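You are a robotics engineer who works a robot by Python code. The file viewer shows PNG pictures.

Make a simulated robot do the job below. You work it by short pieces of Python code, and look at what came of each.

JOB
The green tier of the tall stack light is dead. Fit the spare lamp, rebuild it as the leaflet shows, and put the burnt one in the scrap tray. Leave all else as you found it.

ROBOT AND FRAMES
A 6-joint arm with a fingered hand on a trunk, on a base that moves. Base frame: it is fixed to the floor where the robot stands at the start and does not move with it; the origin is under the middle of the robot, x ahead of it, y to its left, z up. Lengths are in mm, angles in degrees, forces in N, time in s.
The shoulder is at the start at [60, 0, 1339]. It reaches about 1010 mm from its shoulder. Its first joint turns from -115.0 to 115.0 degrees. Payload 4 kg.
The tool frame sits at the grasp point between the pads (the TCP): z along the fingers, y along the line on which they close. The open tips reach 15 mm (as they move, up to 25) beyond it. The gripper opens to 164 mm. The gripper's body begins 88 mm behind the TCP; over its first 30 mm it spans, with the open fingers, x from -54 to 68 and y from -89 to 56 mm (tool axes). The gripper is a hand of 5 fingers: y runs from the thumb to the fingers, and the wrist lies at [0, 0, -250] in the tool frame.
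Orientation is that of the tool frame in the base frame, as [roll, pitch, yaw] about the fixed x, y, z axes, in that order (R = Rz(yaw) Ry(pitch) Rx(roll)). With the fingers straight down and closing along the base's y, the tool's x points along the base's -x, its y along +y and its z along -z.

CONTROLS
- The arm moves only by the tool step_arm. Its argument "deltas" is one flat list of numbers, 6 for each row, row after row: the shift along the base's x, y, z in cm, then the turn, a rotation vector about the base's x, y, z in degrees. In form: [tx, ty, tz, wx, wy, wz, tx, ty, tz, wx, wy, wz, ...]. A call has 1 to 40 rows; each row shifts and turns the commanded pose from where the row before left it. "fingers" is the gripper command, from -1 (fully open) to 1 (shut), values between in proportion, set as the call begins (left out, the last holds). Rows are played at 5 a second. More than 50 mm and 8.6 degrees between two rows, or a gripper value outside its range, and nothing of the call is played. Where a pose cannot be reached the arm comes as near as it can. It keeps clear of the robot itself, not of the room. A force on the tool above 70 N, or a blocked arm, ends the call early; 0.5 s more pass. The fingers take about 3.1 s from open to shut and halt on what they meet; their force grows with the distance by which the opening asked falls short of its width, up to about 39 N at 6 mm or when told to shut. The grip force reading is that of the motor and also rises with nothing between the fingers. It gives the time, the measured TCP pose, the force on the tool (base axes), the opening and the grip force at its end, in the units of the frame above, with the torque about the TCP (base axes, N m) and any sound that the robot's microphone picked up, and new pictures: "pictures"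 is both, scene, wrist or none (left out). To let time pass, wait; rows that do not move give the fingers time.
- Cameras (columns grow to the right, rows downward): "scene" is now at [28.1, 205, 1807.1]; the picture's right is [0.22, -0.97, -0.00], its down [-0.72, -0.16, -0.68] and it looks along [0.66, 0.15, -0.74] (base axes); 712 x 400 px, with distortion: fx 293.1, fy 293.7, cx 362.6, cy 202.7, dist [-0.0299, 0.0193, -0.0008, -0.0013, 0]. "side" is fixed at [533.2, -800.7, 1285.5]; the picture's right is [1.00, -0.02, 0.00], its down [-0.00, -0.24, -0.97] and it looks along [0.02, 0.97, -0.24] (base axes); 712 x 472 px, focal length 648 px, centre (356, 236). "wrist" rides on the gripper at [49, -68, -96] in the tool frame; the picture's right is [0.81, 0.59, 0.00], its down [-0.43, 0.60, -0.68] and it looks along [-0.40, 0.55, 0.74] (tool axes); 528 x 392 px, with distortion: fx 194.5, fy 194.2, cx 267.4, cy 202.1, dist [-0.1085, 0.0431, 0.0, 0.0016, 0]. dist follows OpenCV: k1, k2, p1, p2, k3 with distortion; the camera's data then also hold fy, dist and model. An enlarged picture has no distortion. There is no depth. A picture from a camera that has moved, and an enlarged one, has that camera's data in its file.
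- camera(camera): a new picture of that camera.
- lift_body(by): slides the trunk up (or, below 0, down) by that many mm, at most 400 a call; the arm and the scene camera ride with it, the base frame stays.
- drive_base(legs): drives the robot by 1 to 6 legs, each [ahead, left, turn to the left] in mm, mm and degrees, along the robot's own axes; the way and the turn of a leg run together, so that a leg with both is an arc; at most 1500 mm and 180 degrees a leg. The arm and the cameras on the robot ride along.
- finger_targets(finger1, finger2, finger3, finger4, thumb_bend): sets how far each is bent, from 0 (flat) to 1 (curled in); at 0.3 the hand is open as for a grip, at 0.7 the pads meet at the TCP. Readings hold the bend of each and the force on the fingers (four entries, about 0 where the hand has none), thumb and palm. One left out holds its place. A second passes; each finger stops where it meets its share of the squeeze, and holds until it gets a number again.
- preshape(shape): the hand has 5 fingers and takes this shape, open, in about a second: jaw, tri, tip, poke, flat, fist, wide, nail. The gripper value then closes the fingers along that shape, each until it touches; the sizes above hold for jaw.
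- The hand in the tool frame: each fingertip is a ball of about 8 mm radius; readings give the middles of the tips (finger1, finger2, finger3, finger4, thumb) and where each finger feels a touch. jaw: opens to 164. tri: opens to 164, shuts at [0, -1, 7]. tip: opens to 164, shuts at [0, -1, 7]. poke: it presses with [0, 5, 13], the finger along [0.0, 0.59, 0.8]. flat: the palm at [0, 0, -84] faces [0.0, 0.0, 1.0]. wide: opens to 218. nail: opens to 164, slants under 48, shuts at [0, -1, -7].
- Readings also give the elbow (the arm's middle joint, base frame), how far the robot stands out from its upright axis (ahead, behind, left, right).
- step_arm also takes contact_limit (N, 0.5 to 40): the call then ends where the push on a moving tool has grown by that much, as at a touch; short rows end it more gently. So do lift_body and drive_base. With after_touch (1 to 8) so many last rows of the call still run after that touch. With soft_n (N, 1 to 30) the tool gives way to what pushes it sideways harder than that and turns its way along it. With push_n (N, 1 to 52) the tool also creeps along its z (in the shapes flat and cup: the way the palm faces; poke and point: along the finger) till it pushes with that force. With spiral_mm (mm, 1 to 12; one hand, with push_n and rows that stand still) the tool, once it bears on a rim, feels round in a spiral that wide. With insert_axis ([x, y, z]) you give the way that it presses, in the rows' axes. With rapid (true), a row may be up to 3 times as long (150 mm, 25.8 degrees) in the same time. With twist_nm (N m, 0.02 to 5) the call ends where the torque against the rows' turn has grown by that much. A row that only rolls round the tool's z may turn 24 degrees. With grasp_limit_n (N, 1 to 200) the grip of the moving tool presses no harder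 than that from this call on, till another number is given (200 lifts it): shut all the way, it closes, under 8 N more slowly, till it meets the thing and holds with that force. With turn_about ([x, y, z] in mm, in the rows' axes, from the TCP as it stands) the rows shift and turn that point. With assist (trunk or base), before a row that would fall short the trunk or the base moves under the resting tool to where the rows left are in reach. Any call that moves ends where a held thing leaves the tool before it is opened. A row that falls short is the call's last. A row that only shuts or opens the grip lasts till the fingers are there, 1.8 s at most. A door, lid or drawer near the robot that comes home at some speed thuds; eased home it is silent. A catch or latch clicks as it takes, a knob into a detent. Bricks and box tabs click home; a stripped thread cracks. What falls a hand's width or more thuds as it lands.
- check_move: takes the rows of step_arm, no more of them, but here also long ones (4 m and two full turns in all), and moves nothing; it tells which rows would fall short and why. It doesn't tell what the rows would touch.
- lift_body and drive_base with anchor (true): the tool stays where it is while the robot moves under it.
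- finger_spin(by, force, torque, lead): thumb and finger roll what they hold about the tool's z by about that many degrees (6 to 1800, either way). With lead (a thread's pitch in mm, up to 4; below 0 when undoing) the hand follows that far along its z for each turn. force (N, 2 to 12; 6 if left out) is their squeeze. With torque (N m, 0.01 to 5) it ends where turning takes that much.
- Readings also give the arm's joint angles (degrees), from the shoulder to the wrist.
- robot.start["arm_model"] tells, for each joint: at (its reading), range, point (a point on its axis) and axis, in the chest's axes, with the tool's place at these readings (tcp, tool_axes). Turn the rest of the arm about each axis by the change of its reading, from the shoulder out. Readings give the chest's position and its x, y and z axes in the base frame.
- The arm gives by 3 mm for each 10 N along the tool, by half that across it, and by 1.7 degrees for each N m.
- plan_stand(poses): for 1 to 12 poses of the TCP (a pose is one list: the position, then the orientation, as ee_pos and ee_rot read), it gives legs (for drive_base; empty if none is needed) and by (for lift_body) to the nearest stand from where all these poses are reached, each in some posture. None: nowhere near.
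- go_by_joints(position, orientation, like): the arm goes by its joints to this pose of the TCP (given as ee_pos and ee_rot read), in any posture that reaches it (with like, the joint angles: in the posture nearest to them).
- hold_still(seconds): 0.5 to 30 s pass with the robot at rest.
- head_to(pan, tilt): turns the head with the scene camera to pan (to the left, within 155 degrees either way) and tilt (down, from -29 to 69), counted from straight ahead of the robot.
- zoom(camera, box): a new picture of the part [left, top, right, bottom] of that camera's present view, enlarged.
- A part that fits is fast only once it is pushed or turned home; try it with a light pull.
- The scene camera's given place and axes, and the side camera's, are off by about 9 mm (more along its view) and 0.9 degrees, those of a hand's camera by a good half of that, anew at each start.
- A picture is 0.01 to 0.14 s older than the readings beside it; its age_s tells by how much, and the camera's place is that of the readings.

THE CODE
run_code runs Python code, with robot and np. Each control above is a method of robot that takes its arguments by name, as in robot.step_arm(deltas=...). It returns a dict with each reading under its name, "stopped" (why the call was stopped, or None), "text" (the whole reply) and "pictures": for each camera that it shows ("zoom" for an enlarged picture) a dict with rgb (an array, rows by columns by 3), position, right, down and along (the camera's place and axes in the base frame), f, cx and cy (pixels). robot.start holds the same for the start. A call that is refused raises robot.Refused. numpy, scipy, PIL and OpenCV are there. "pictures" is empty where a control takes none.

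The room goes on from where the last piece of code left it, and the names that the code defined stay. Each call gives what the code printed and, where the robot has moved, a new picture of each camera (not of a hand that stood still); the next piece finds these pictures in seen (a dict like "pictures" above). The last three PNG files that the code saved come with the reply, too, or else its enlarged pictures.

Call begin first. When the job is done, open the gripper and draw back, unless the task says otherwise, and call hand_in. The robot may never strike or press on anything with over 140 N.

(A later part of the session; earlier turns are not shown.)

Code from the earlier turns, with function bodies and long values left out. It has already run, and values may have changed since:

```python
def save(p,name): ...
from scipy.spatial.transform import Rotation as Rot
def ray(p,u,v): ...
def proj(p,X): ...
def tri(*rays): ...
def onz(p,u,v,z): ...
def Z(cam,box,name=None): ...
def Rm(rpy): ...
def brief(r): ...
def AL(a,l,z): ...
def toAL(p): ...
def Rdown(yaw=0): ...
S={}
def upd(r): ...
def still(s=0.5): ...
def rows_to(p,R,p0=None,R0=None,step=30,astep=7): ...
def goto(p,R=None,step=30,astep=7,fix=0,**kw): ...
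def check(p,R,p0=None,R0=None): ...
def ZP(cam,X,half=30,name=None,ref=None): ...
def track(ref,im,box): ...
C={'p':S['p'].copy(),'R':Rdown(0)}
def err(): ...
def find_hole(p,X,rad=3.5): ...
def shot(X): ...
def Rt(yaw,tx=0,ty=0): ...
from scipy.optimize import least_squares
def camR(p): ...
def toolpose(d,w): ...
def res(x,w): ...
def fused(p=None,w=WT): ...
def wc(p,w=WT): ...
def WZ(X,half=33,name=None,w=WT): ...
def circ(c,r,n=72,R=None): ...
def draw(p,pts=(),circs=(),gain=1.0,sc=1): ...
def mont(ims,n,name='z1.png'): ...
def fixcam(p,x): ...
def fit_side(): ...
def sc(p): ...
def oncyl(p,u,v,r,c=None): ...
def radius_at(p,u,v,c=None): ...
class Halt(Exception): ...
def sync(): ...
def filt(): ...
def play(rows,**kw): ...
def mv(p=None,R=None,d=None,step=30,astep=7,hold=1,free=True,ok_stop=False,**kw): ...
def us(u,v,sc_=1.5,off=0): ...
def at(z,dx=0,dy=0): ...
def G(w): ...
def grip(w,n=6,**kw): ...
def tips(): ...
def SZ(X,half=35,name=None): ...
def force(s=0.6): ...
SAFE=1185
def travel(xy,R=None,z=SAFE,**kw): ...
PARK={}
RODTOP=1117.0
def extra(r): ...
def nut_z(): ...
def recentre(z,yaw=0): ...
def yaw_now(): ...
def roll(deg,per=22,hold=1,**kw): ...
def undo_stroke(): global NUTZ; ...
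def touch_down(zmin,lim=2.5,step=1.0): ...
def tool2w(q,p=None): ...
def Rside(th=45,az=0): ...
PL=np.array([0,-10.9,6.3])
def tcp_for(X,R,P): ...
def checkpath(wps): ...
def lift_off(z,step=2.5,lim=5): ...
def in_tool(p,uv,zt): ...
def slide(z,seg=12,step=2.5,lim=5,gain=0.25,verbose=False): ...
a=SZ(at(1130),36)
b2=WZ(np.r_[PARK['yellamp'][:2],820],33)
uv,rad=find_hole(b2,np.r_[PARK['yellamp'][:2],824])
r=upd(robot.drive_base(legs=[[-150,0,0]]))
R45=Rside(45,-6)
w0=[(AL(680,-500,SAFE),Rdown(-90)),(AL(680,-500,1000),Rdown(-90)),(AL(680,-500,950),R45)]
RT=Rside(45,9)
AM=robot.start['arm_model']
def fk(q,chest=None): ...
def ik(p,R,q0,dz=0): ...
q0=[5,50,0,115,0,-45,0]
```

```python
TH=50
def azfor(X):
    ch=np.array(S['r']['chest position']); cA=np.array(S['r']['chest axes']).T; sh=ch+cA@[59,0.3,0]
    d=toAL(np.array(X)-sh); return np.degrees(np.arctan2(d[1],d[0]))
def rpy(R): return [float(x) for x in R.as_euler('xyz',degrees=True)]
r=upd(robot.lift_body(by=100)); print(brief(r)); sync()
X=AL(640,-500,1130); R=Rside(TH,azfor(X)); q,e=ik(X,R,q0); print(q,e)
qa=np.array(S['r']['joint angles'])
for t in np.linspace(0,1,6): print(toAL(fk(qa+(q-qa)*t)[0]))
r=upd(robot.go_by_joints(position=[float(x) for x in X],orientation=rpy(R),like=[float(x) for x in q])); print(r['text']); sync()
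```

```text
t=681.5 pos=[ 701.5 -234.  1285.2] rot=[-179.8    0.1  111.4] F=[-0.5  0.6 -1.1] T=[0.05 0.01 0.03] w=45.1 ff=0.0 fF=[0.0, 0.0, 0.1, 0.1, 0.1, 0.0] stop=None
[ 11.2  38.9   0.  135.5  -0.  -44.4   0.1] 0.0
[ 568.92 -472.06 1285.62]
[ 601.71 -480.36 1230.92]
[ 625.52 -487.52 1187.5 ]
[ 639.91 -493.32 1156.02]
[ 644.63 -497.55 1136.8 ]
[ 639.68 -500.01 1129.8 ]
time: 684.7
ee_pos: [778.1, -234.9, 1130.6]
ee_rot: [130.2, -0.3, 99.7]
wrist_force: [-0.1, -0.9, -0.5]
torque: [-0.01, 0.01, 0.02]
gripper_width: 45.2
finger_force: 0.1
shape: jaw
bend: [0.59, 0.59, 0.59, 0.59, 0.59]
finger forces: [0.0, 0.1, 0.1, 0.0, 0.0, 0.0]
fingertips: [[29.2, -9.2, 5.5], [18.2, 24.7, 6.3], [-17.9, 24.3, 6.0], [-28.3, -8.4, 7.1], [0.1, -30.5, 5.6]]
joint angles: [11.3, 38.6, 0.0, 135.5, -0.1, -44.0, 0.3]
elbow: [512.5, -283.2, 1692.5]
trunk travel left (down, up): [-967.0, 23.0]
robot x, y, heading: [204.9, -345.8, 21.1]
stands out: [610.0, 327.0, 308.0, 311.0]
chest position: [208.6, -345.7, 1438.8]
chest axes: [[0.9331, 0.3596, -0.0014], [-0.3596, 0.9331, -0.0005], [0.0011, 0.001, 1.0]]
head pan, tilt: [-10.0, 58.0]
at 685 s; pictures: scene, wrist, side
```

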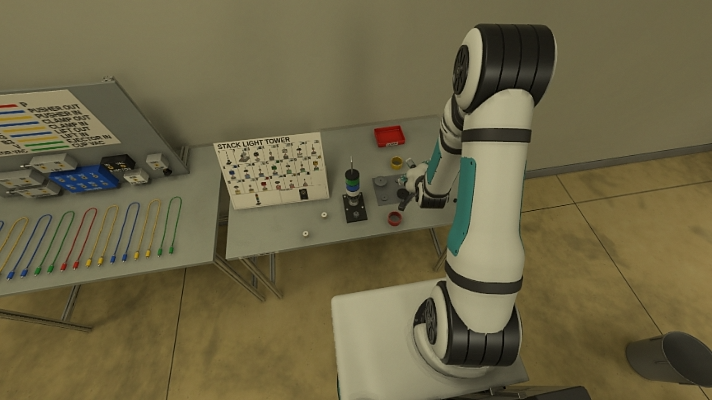

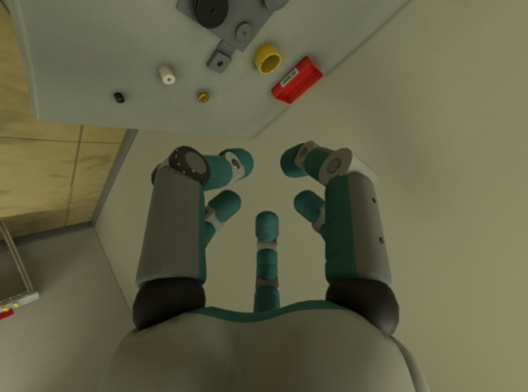

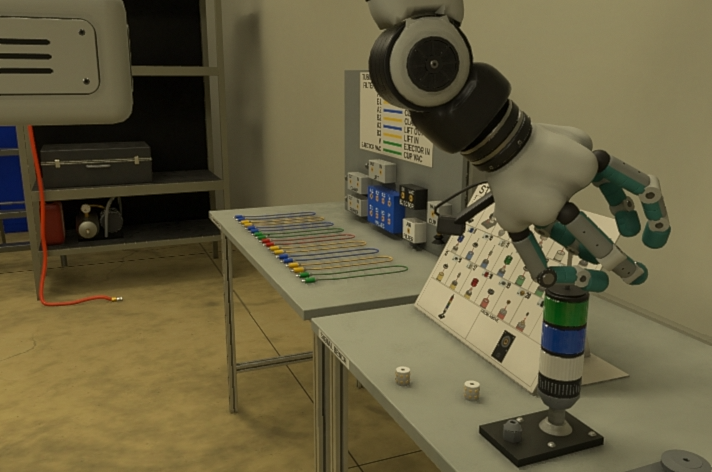

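```python
def FT(**kw):
    r=upd(robot.finger_targets(**kw)); ex=extra(r)
    if ex: print('  >>',ex)
    return r
r=FT(finger1=0.46,finger4=0.46,finger2=0,finger3=0,thumb_bend=0); r=still(1.0); print(tips())
XR=np.r_[PARK['red'][:2],821.]; RR=Rside(TH,azfor(XR))
r=mv(tcp_for(XR+[0,0,120],RR,PL),RR); r=mv(tcp_for(XR+[0,0,45],RR,PL),RR,step=15,hold=2); print(brief(r),err())
b=WZ(XR,70)
mont([draw(b,[XR+[0,0,11]],[(XR+[0,0,11],27.5),(XR-[0,0,21],28)],gain=1.5,sc=1.2)],1)
```

```text
[[ 45.8 -15.5   7.5]
 [ 34.7  47.9  10.4]
 [-34.9  47.8  10.7]
 [-46.5 -15.3   7.8]
 [ -0.4 -79.5   7.2]]
t=691.0 pos=[ 774.2 -187.5  878.5] rot=[130.    0.2 105.2] F=[-0.4 -0.5 -0.5] T=[ 0.01  0.01 -0.03] w=102.3 ff=0.1 fF=[0.0, 0.0, 0.0, 0.0, 0.0, 0.2] stop=None e=[1.03 0.73 0.07] er=[-0.13 -0.03  0.18]
at 691 s; pictures: scene, wrist, side, z1.png
```

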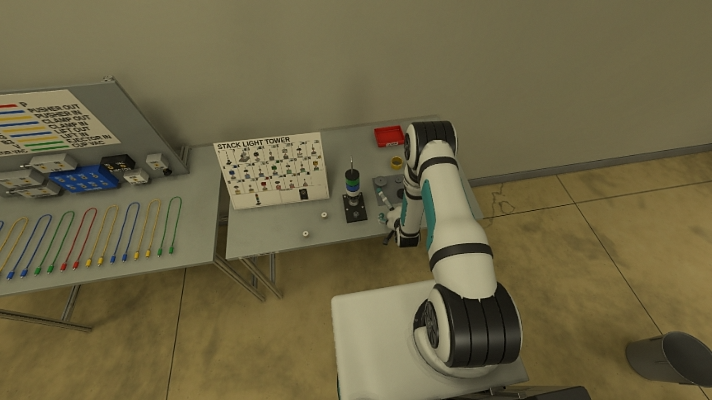

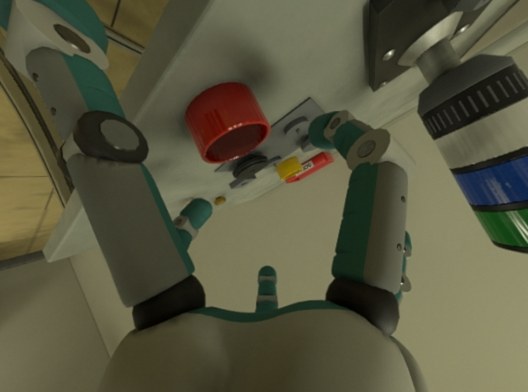

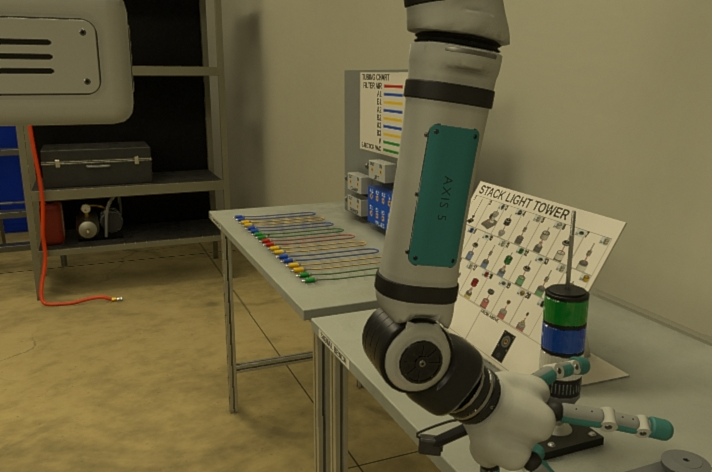

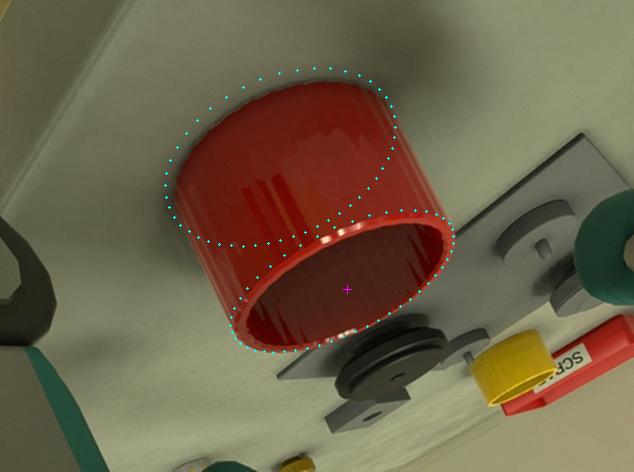

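```python
print(tips())
r=mv(tcp_for(XR,RR,PL),RR,step=3,hold=2,contact_limit=3,grasp_limit_n=14); print(brief(r),err())
b0=WZ(XR,80)
r=FT(finger1=0.62,finger4=0.62); print(brief(r)); r=still(1.0); print(r['text'])
b=WZ(XR,80)
mont([draw(p,[XR+[0,0,11]],[(XR+[0,0,11],27.5)],gain=1.5,sc=1.2) for p in (b0,b)],2)
```

```text
[[  55.5  -16.9    7.4]
 [  67.4   93.4   -8.4]
 [ -62.7   86.3   -2.1]
 [ -53.5  -18.     7.7]
 [  -0.3 -119.5  -13.8]]
t=694.7 pos=[ 772.  -187.3  833.1] rot=[130.    0.3 104.7] F=[-0.4 -0.3  0.1] T=[ 0.02 -0.02 -0.01] w=101.6 ff=0.1 fF=[0.0, 0.1, 0.0, 0.0, 0.0, 0.0] stop=None e=[-0.48  0.95 -0.22] er=[-0.21 -0.06 -0.16]
t=696.0 pos=[ 772.  -187.3  833.3] rot=[130.2   0.3 104.7] F=[-0.1  1.   0.2] T=[ 0.02 -0.01  0.04] w=100.4 ff=0.1 fF=[0.1, 0.0, 0.0, 0.1, 0.0, 0.0] stop=None
time: 697.0
ee_pos: [772.0, -187.3, 833.3]
ee_rot: [130.2, 0.2, 104.7]
wrist_force: [-0.4, -0.5, -0.3]
mean force: [-0.07, 0.31, -0.14]
torque: [-0.02, 0.04, 0.03]
gripper_width: 100.9
finger_force: 3.7
shape: fingers
bend: [0.56, 0.0, 0.0, 0.56, 0.0]
finger forces: [3.4, 0.0, 0.1, 3.3, 0.1, 0.0]
fingertips: [[33.6, -9.8, 10.0], [68.2, 94.4, -9.4], [-69.2, 95.2, -10.2], [-33.0, -9.5, 9.1], [0.0, -118.5, -13.0]]
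touch: [[27.9, -9.3, 9.6], -, -, [-27.9, -9.1, 9.5], -]
joint angles: [5.7, 90.0, 0.0, 98.0, 0.7, -58.0, -0.1]
elbow: [600.6, -232.5, 1399.9]
trunk travel left (down, up): [-967.0, 23.0]
robot x, y, heading: [204.9, -345.8, 21.1]
stands out: [656.0, 327.0, 308.0, 311.0]
chest position: [208.8, -345.4, 1438.7]
chest axes: [[0.9331, 0.3596, -0.0017], [-0.3596, 0.9331, -0.0007], [0.0014, 0.0012, 1.0]]
head pan, tilt: [-10.0, 58.0]
at 697 s; pictures: scene, wrist, side, z1.png
```

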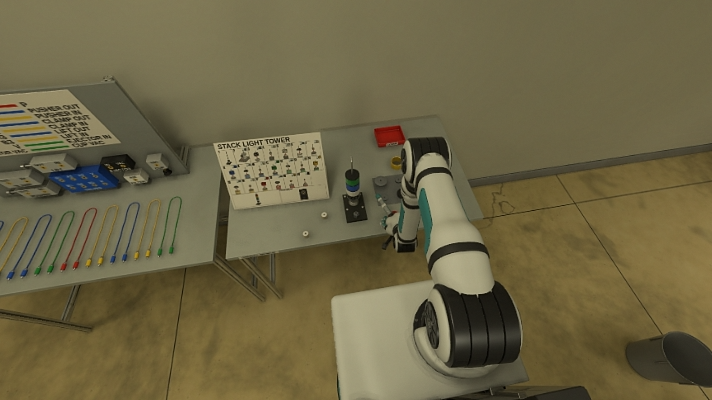

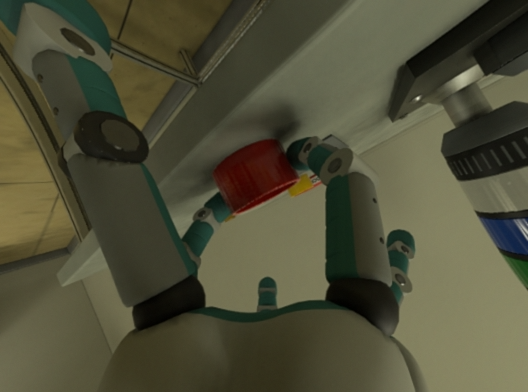

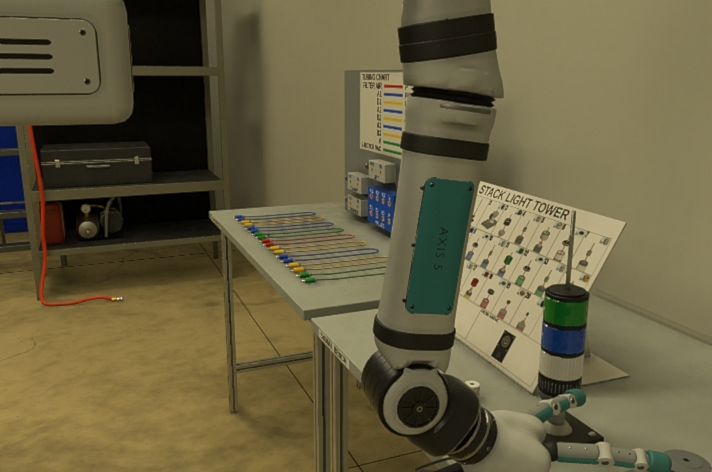

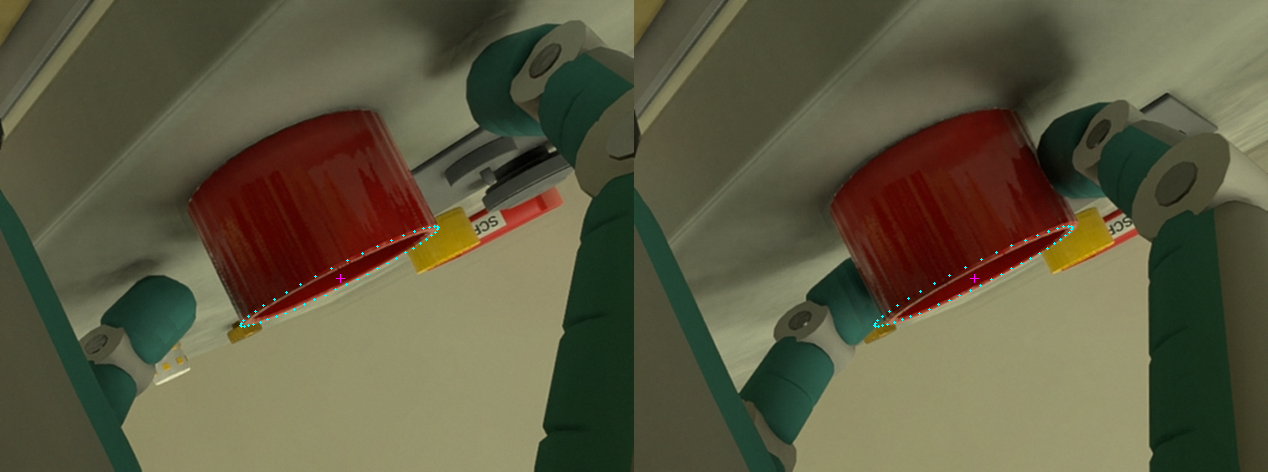

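```python
for i in range(2): r=still(1.0); print(r['finger forces'],tips()[[0,3]].ravel(),r['touch'])
r=FT(finger1=0.68,finger4=0.68)
for i in range(3): r=still(1.0); print(r['finger forces'],tips()[[0,3]].ravel(),r['touch'],r['mean force'])
b0=WZ(XR,80)
r=mv(d=[0,0,15],step=2,free=False); print(brief(r),force(),tips()[[0,3]].ravel())
b=WZ(XR+[0,0,15],80)
mont([draw(p,[XR+[0,0,11+dz]],[(XR+[0,0,11+dz],27.5)],gain=1.5,sc=1.2) for p,dz in ((b0,0),(b,15))],2)
```

```text
[3.4, 0.1, 0.0, 3.5, 0.1, 0.0] [ 35.   -9.9   9.5 -32.8  -8.9   9.2] [[28.5, -10.3, 9.2], None, None, [-27.9, -8.9, 9.2], None]
[3.6, 0.0, 0.0, 3.5, 0.0, 0.0] [ 35.   -9.9   9.5 -32.8  -8.9   9.2] [[27.6, -9.8, 9.4], None, None, [-26.6, -9.1, 9.1], None]
[2.3, 0.0, 0.0, 2.6, 0.1, 0.0] [ 33.9  -8.8  11.7 -33.2  -8.9  11. ] [[26.9, -9.1, 11.3], None, None, [-28.2, -8.8, 10.6], None] [-0.11, -0.55, 1.9]
[2.2, 0.0, 0.1, 2.6, 0.0, 0.0] [ 33.9  -8.8  11.7 -33.2  -8.9  11. ] [[26.8, -9.1, 12.3], None, None, [-28.3, -8.7, 11.3], None] [-0.17, -0.18, 1.86]
[2.1, 0.0, 0.0, 2.5, 0.0, 0.1] [ 33.9  -8.8  11.7 -33.2  -8.9  11. ] [[26.9, -8.9, 11.8], None, None, [-27.5, -8.9, 10.5], None] [-0.14, -0.57, 1.83]
t=705.3 pos=[ 773.1 -187.1  847.6] rot=[129.9   0.2 104.7] F=[ 0.6 -0.8  0. ] T=[0.02 0.01 0.02] w=101.8 ff=2.2 fF=[2.1, 0.1, 0.0, 2.2, 0.1, 0.1] stop=None [-0.03 -0.2   0.18] [ 33.6  -9.8  12.2 -34.3 -10.5  10.6]
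at 706 s; pictures: scene, wrist, side, z1.png
```

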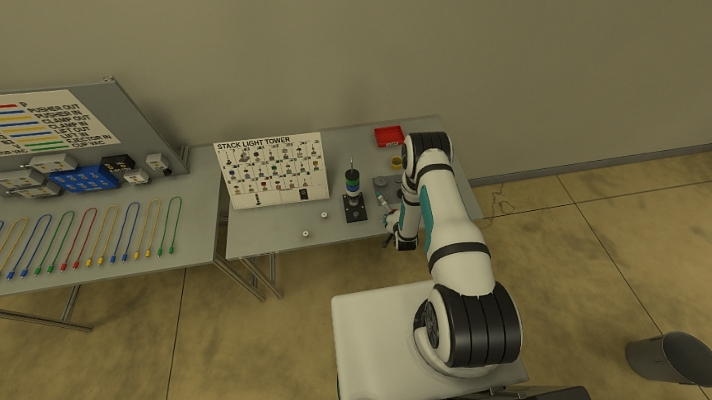

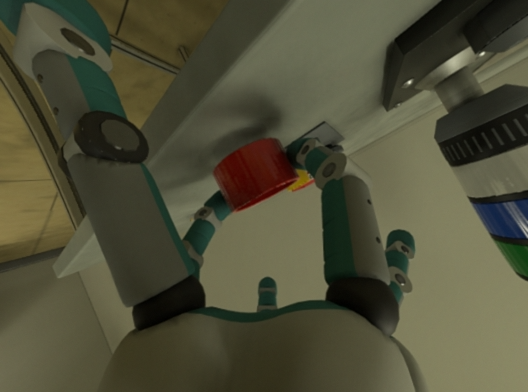

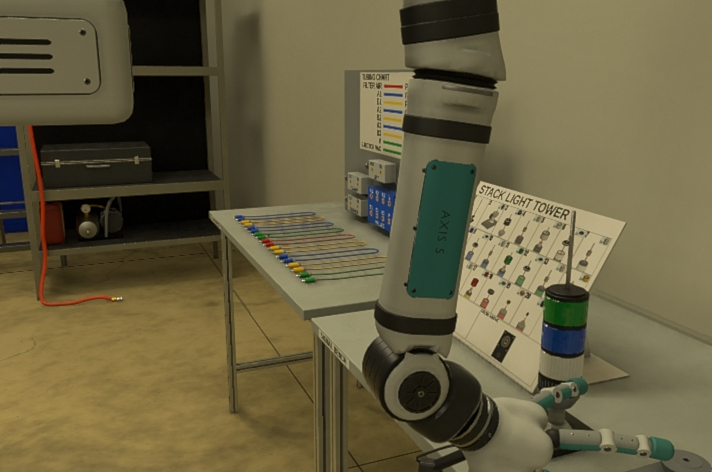

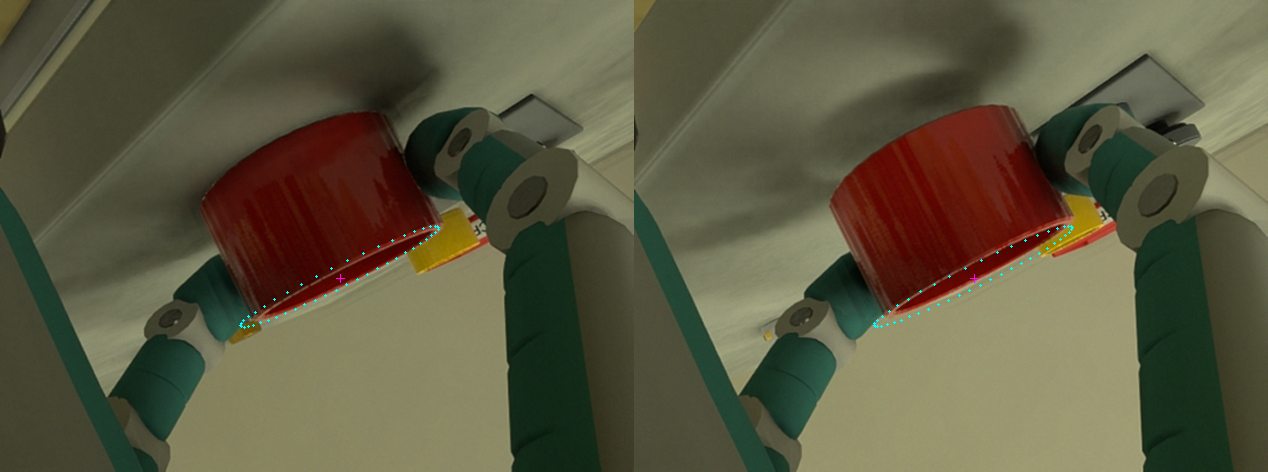

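```python
r=touch_down(828,2.0)
r=FT(finger1=0.51,finger4=0.51); r=still(1.0); print(tips()[[0,3]].ravel(),r['finger forces'])
r=mv(tcp_for(XR+[0,0,3],RR,PL),RR,grasp_limit_n=200); 
b0=WZ(XR,80)
r=FT(finger1=0.60,finger4=0.60)
for i in range(4): r=still(0.7); print(r['finger forces'],tips()[[0,3]].ravel(),r.get('touch'),r['mean force'],r['bend'])
b1=WZ(XR,80)
r=mv(d=[0,0,15],step=2,free=False); print(brief(r),force(),tips()[[0,3]].ravel())
b=WZ(XR+[0,0,15],80)
mont([draw(p,[XR+[0,0,11+dz]],[(XR+[0,0,11+dz],27.5)],gain=1.5,sc=1.0) for p,dz in ((b0,0),(b1,0),(b,15))],3)
```

```text
>> ["stopped in row 19: the force on the tool changed by as much as was asked; the commanded pose now lies on the row's line, as far along as the tool got"]
touch: t=710.1 pos=[ 773.9 -187.   833. ] rot=[130.2   0.2 104.7] F=[0.  0.  0.4] T=[-0.03  0.01 -0.01] w=102.5 ff=2.8 fF=[2.3, 0.0, 0.0, 2.4, 0.1, 0.1] stop=stopped in row 19: the force on the tool changed by as much as was asked; the c
[ 45.2 -15.5   7.2 -45.1 -15.1   7.3] [0.1, 0.1, 0.1, 0.0, 0.0, 0.0]
[14.5, 0.0, 0.1, 14.3, 0.0, 0.0] [ 33.1 -10.3   8.3 -31.8 -10.1   8.4] [[27.6, -9.8, 8.8], None, None, [-27.4, -10.3, 9.4], None] [0.44, -0.15, 0.44] [0.56, 0.0, 0.0, 0.57, 0.0]
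[14.5, 0.0, 0.1, 14.3, 0.0, 0.1] [ 33.1 -10.3   8.3 -31.8 -10.1   8.4] [[27.8, -10.1, 8.8], None, None, [-27.4, -10.6, 9.2], None] [0.46, -0.01, 0.67] [0.56, 0.0, 0.0, 0.57, 0.0]
[14.4, 0.0, 0.1, 14.3, 0.0, 0.1] [ 33.1 -10.3   8.3 -31.8 -10.1   8.4] [[27.6, -10.3, 8.7], None, None, [-27.3, -9.7, 8.9], None] [0.54, 0.06, 1.0] [0.56, 0.0, 0.0, 0.57, 0.0]
[14.4, 0.0, 0.0, 14.3, 0.0, 0.0] [ 33.1 -10.3   8.3 -31.8 -10.1   8.4] [[28.6, -10.5, 8.9], None, None, [-27.2, -10.1, 9.3], None] [0.35, 0.02, 1.03] [0.56, 0.0, 0.0, 0.57, 0.0]
t=718.8 pos=[ 773.2 -186.6  849.7] rot=[130.    0.4 104.7] F=[-0.2 -0.7  0.5] T=[-0.02 -0.02  0.  ] w=99.4 ff=14.5 fF=[14.3, 0.0, 0.0, 14.3, 0.0, 0.0] stop=None [ 0.    0.22 -0.19] [ 33.3 -13.2   8.4 -31.8 -10.1   8.4]
at 719 s; pictures: scene, wrist, side, z1.png
```

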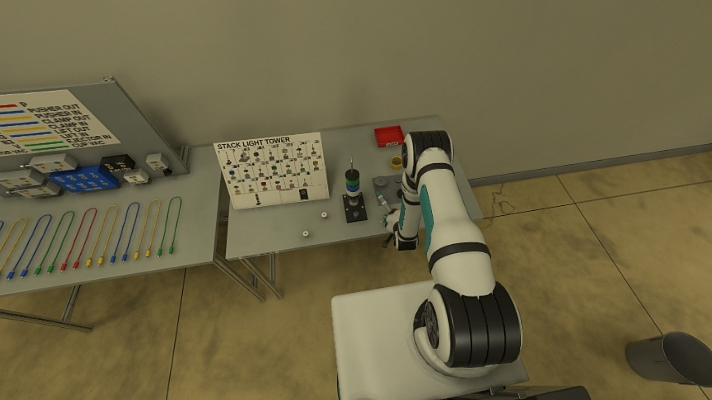

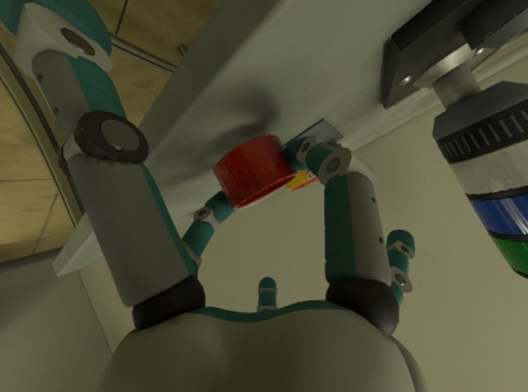

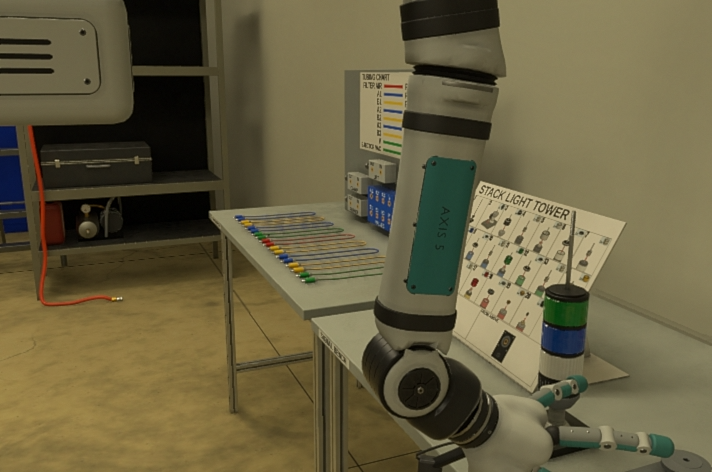

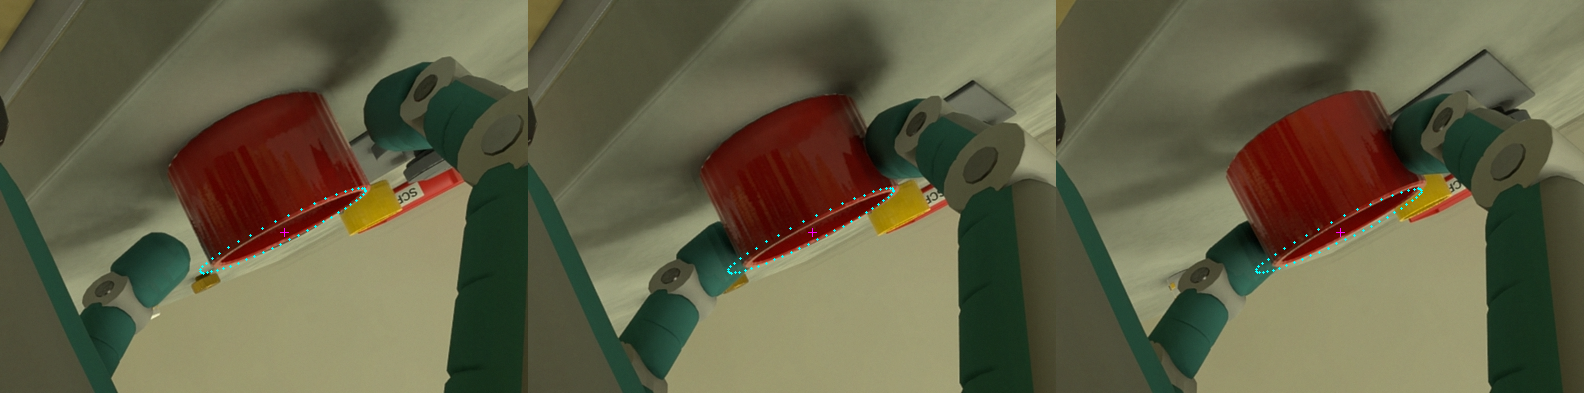

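```python
PL=np.array([0,-10.2,8.6])
def mvp(X,R,P,**kw): return mv(tcp_for(X,R,P),R,**kw)
def pinchpos(P): return C['p']+C['R'].apply(P)
Xn=AL(646,-600,0); Rn=Rside(TH,azfor(Xn+[0,0,820]))
r=mv(d=[0,0,60],step=10)
r=mvp(np.r_[Xn[:2],900],Rn,PL,step=15); r=still(5); print(r['finger forces'],tips()[[0,3]].ravel())
b2=WZ(pinchpos(PL),80)
r=mvp(np.r_[Xn[:2],836],Rn,PL,step=10)
r=touch_down(C['p'][2]-20,2.0); print(pinchpos(PL),force())
r=FT(finger1=0.48,finger4=0.48); r=still(0.7); print(r['finger forces'])
Xl=pinchpos(PL); r=mv(d=[0,0,40],step=6,hold=2)
b3=WZ(np.r_[Xl[:2],820],70)
mont([draw(b,gain=1.5),draw(b2,gain=1.5),draw(b3,[np.r_[Xl[:2],832]],[(np.r_[Xl[:2],832],27.5)],gain=1.5)],3)
PARK['red']=np.r_[Xl[:2],832]
```

```text
[14.3, 0.0, 0.1, 14.4, 0.0, 0.0] [ 33.3 -13.2   8.4 -31.8 -10.1   8.4]
  >> ["stopped in row 16: the force on the tool changed by as much as was asked; the commanded pose now lies on the row's line, as far along as the tool got"]
touch: t=734.7 pos=[ 817.7 -325.3  836.4] rot=[129.7   0.1  90. ] F=[-0.1 -0.7 -0.3] T=[0.02 0.05 0.  ] w=99.5 ff=14.6 fF=[14.3, 0.0, 0.0, 14.3, 0.0, 0.0] stop=stopped in row 16: the force on the tool changed by as much as was asked; the
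[ 819.39 -325.98  823.06] [0.06 0.51 0.42]
[0.1, 0.0, 0.1, 0.0, 0.0, 0.0]
at 739 s; pictures: scene, wrist, side, z1.png
```

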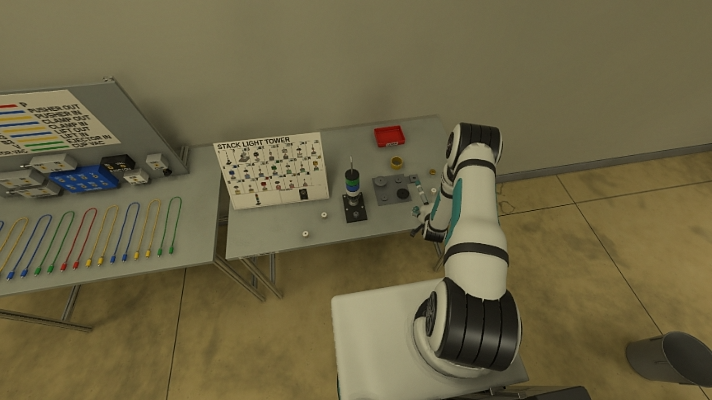

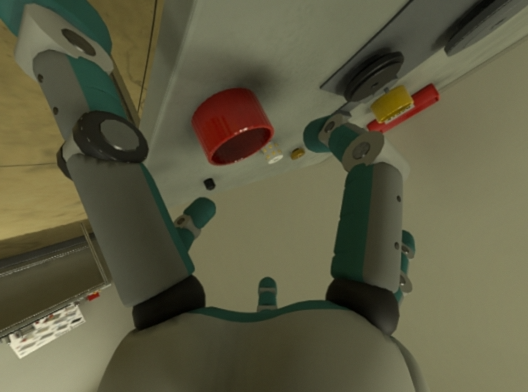

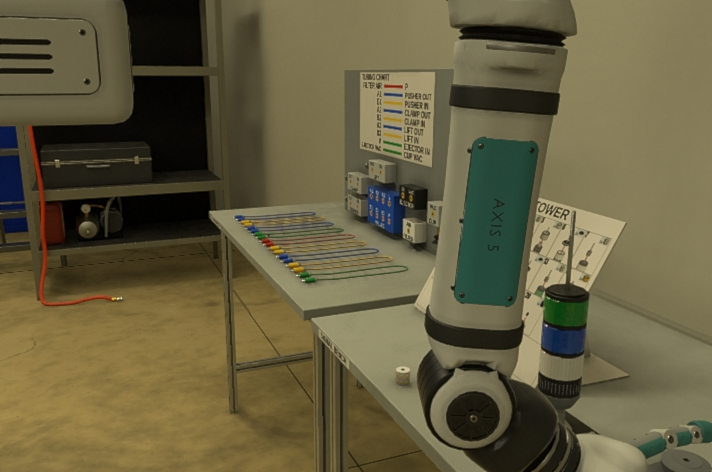

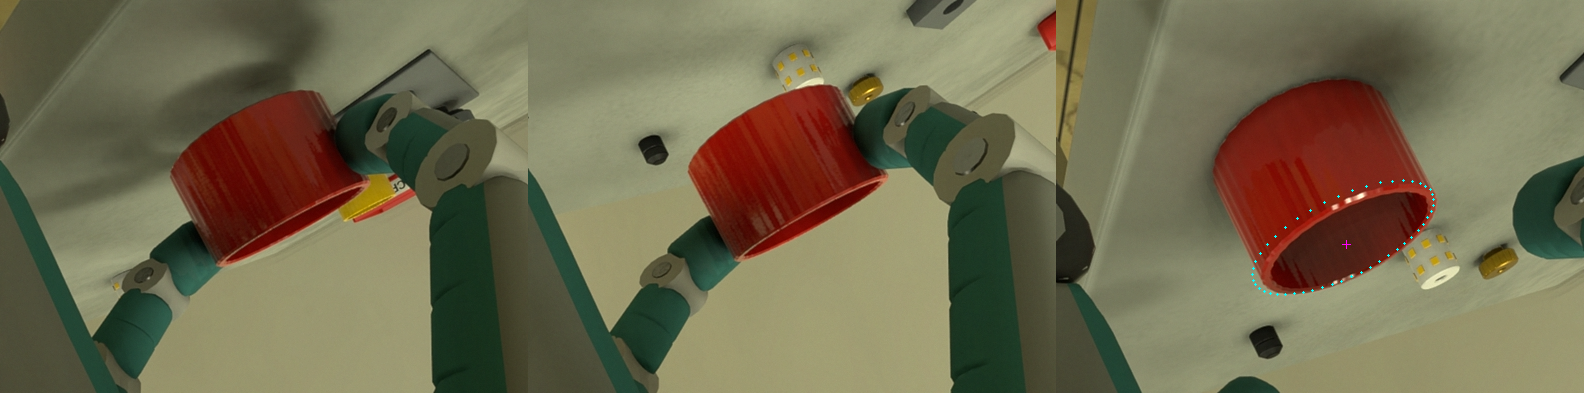

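```python
RT=Rside(TH,azfor(at(1000))); print(azfor(at(1000)))
r=mv(np.r_[C['p'][:2],1180])
r=mvp(at(1165),RT,PL); r=mvp(at(1135),RT,PL,step=10,hold=2); print(err())
v1=WZ(at(1110),60)
r=mvp(at(1060),RT,PL,step=4,hold=2,contact_limit=3); print(err())
v2=WZ(at(1060),90); a=SZ(at(1090),80)
def rodpts(): return [at(z) for z in (RODTOP,1087,1050,1013)]
mont([draw(v1,rodpts(),gain=1.5,sc=1.2),draw(v2,rodpts(),gain=1.5,sc=1.2),draw(a,gain=1.5)],2)
```

```text
9.181953997391423
e=[ 0.51 -0.4   0.7 ] er=[-0.04  0.07 -0.32]
e=[1.27 0.1  0.8 ] er=[-0.04  0.07 -0.32]
at 751 s; pictures: scene, wrist, side, z1.png
```

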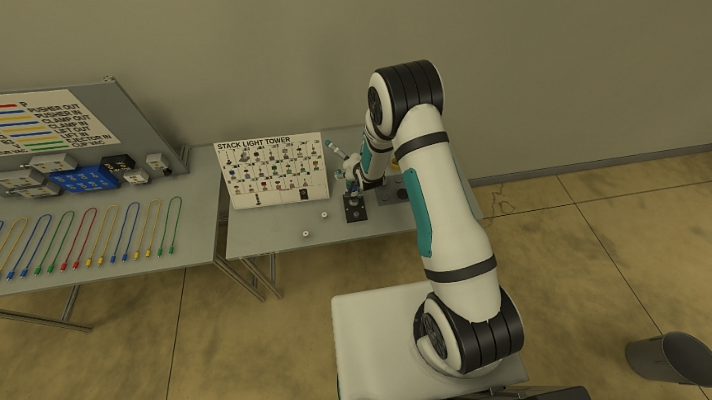

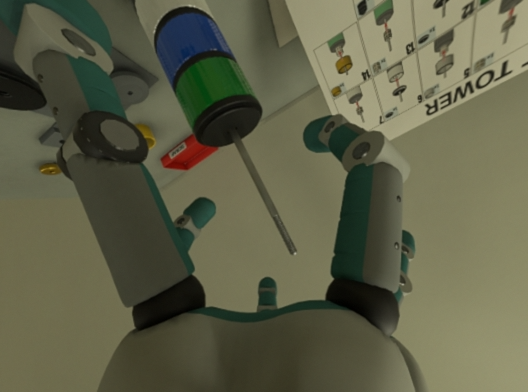

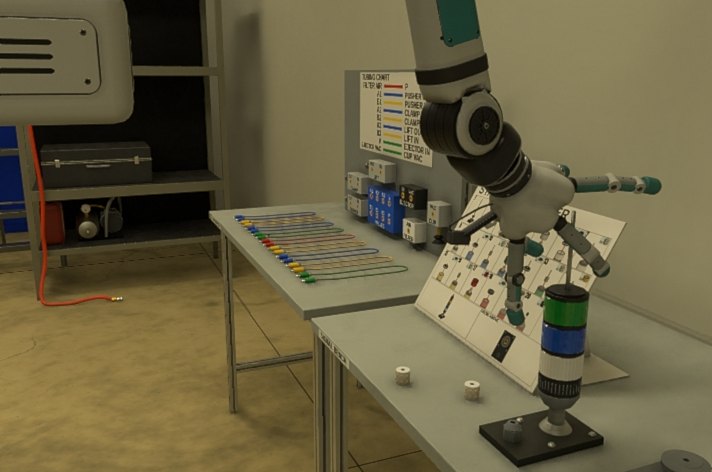

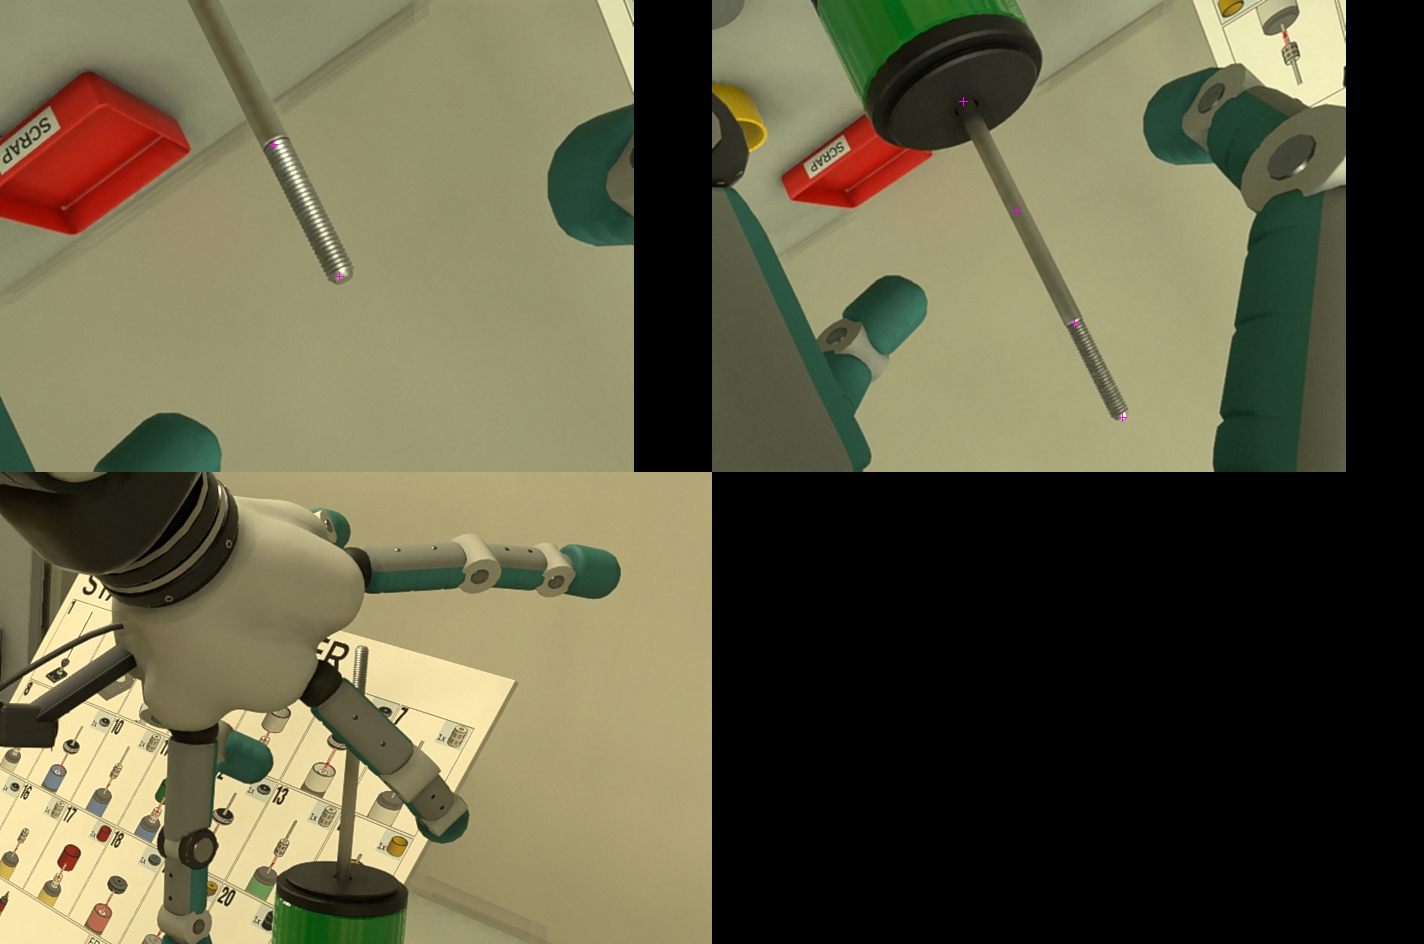

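```python
r=FT(finger1=0.5,finger4=0.5)
r=mvp(at(995),RT,PL,step=3,hold=2,contact_limit=3); print(brief(r),err())
v1=WZ(at(1000),80); a=SZ(at(1050),80)
r=FT(finger1=0.525,finger4=0.525); r=FT(finger1=0.60,finger4=0.60)
for i in range(2): r=still(0.7); print(r['finger forces'],tips()[[0,3]].ravel(),r.get('touch'),r['mean force'],r['bend'])
v2=WZ(at(1000),80)
mont([draw(v1,rodpts(),[(at(1003.7),28)],gain=1.5,sc=1.2),draw(v2,rodpts(),[(at(1003.7),28)],gain=1.5,sc=1.2),draw(a,gain=1.5)],2)
```

```text
t=756.8 pos=[ 820.8    1.4 1005.5] rot=[130.1   0.  120. ] F=[ 0.2  0.1 -0.5] T=[0.05 0.   0.01] w=100.7 ff=0.0 fF=[0.0, 0.0, 0.0, 0.1, 0.0, 0.0] stop=None e=[-0.31 -0.32 -2.38] er=[-0.04  0.07 -0.32]
[10.8, 0.1, 0.0, 7.7, 0.0, 0.0] [ 28.8  -9.5   6.7 -33.4  -8.8   9.3] [[24.5, -9.8, 8.1], None, None, [-30.5, -9.2, 9.5], None] [-2.58, 2.11, 0.2] [0.59, 0.0, 0.0, 0.56, 0.0]
[11.0, 0.1, 0.0, 7.7, 0.0, 0.1] [ 28.8  -9.5   6.7 -33.4  -8.8   9.3] [[24.7, -10.3, 7.4], None, None, [-30.7, -8.7, 9.2], None] [-2.6, 1.92, -0.06] [0.59, 0.0, 0.0, 0.56, 0.0]
at 760 s; pictures: scene, wrist, side, z1.png
```

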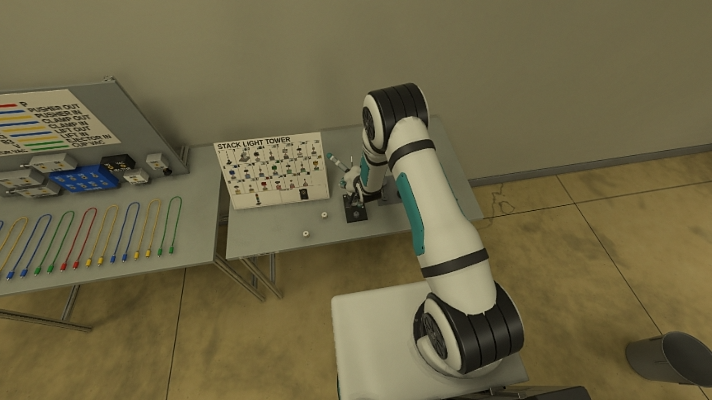

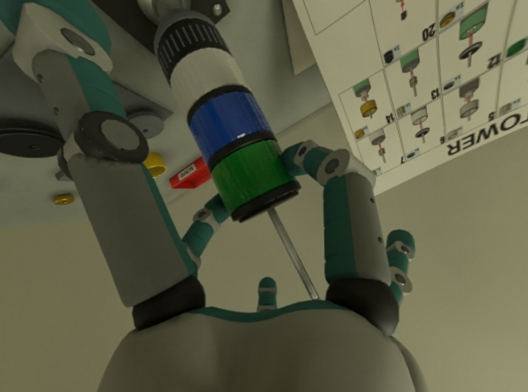

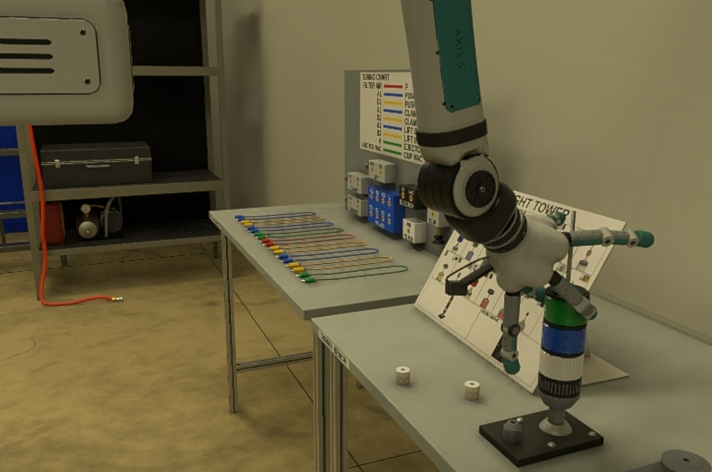

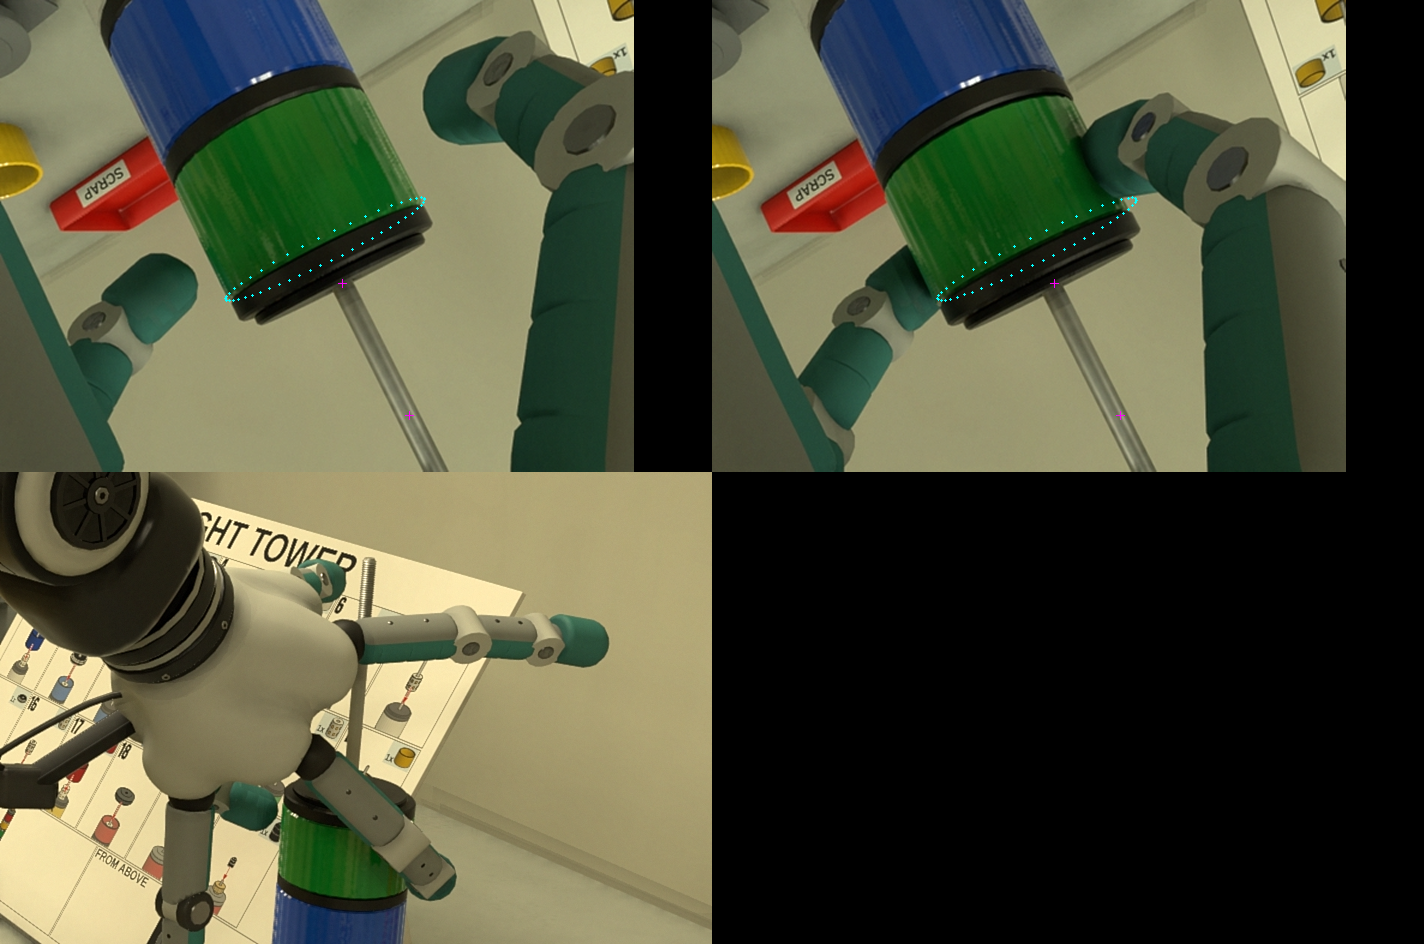

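```python
r=FT(finger1=0.52,finger4=0.52); r=still(0.6)
for bnd in (0.545,0.56,0.575):
    r=FT(finger1=bnd,finger4=bnd); r=still(0.6); print(bnd,r['finger forces'],tips()[[0,3]].ravel(),r.get('touch'),r['mean force'],r['bend'])
v2=WZ(at(1000),80)
mont([draw(v2,rodpts(),[(at(1003.7),28)],gain=1.5,sc=1.2)],1)
```

```text
0.545 [0.0, 0.0, 0.0, 0.0, 0.1, 0.0] [ 38.9 -13.9   7.7 -39.3 -11.7   7.1] None [-0.11, 0.03, 0.16] [0.54, 0.0, 0.0, 0.54, 0.0]
0.56 [0.1, 0.0, 0.0, 0.3, 0.0, 0.0] [ 34.4 -11.7   6.8 -34.5 -10.9   6.7] None [0.07, -0.26, 0.05] [0.56, 0.0, 0.0, 0.56, 0.0]
0.575 [3.4, 0.0, 0.0, 3.6, 0.1, 0.1] [ 33.1  -9.9   6.5 -32.  -10.3   5.4] [[28.3, -9.9, 6.1], None, None, [-26.1, -9.0, 5.8], None] [0.15, -0.25, -0.12] [0.57, 0.0, 0.0, 0.58, 0.0]
at 767 s; pictures: scene, wrist, side, z1.png
```

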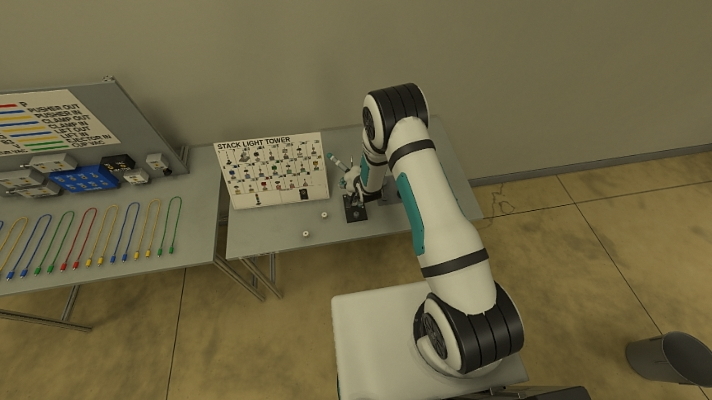

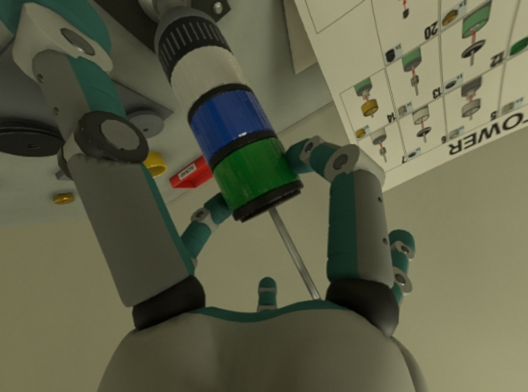

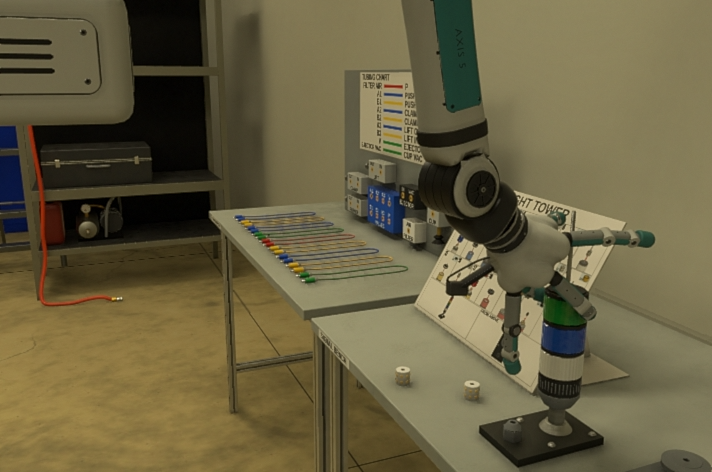

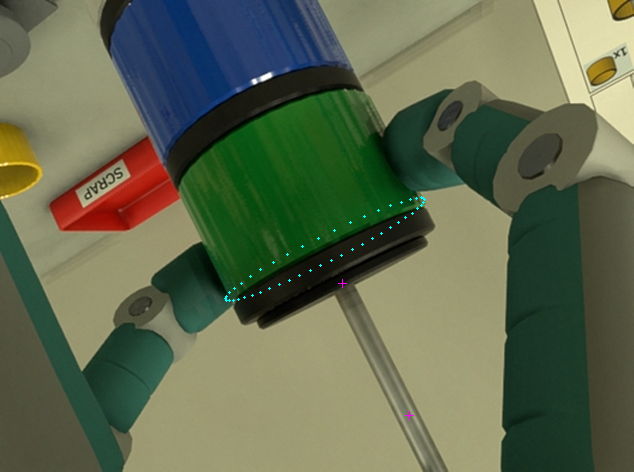

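```python
r=FT(finger1=0.587,finger4=0.587); r=still(0.8); print(r['finger forces'],tips()[[0,3]].ravel(),r.get('touch'),r['mean force'],r['bend'])
GZ0=C['p'][2]
ok=slide(C['p'][2]+36,seg=9,step=1.5,lim=4,verbose=True); print(ok,brief(S['r']))
v2=WZ(at(1015),90); a=SZ(at(1005),45)
mont([draw(v2,rodpts(),gain=1.5,sc=1.2),draw(a,gain=1.5)],2)
```

```text
[0.8, 0.1, 0.0, 1.2, 0.1, 0.1] [ 31.9 -10.4   5.2 -31.2 -10.8   3.7] [[28.1, -10.4, 5.1], None, None, [-27.1, -11.1, 3.5], None] [0.18, 0.1, -0.01] [0.58, 0.0, 0.0, 0.59, 0.0]
[ 821.11    1.72 1007.88] [ 0.37 -0.12  0.2 ]
[ 821.11    1.72 1016.88] [ 0.57 -0.64 -0.69]
[ 821.11    1.56 1025.88] [ 0.16 -0.01 -0.23]
[ 821.11    1.56 1034.88] [ 0.08  0.23 -0.47]
True t=778.0 pos=[ 822.6    2.6 1044. ] rot=[130.2   0.  120. ] F=[ 0.3 -0.6 -0.4] T=[0.01 0.   0.  ] w=99.7 ff=0.8 fF=[1.0, 0.0, 0.1, 1.3, 0.0, 0.0] stop=None
at 778 s; pictures: scene, wrist, side, z1.png
```

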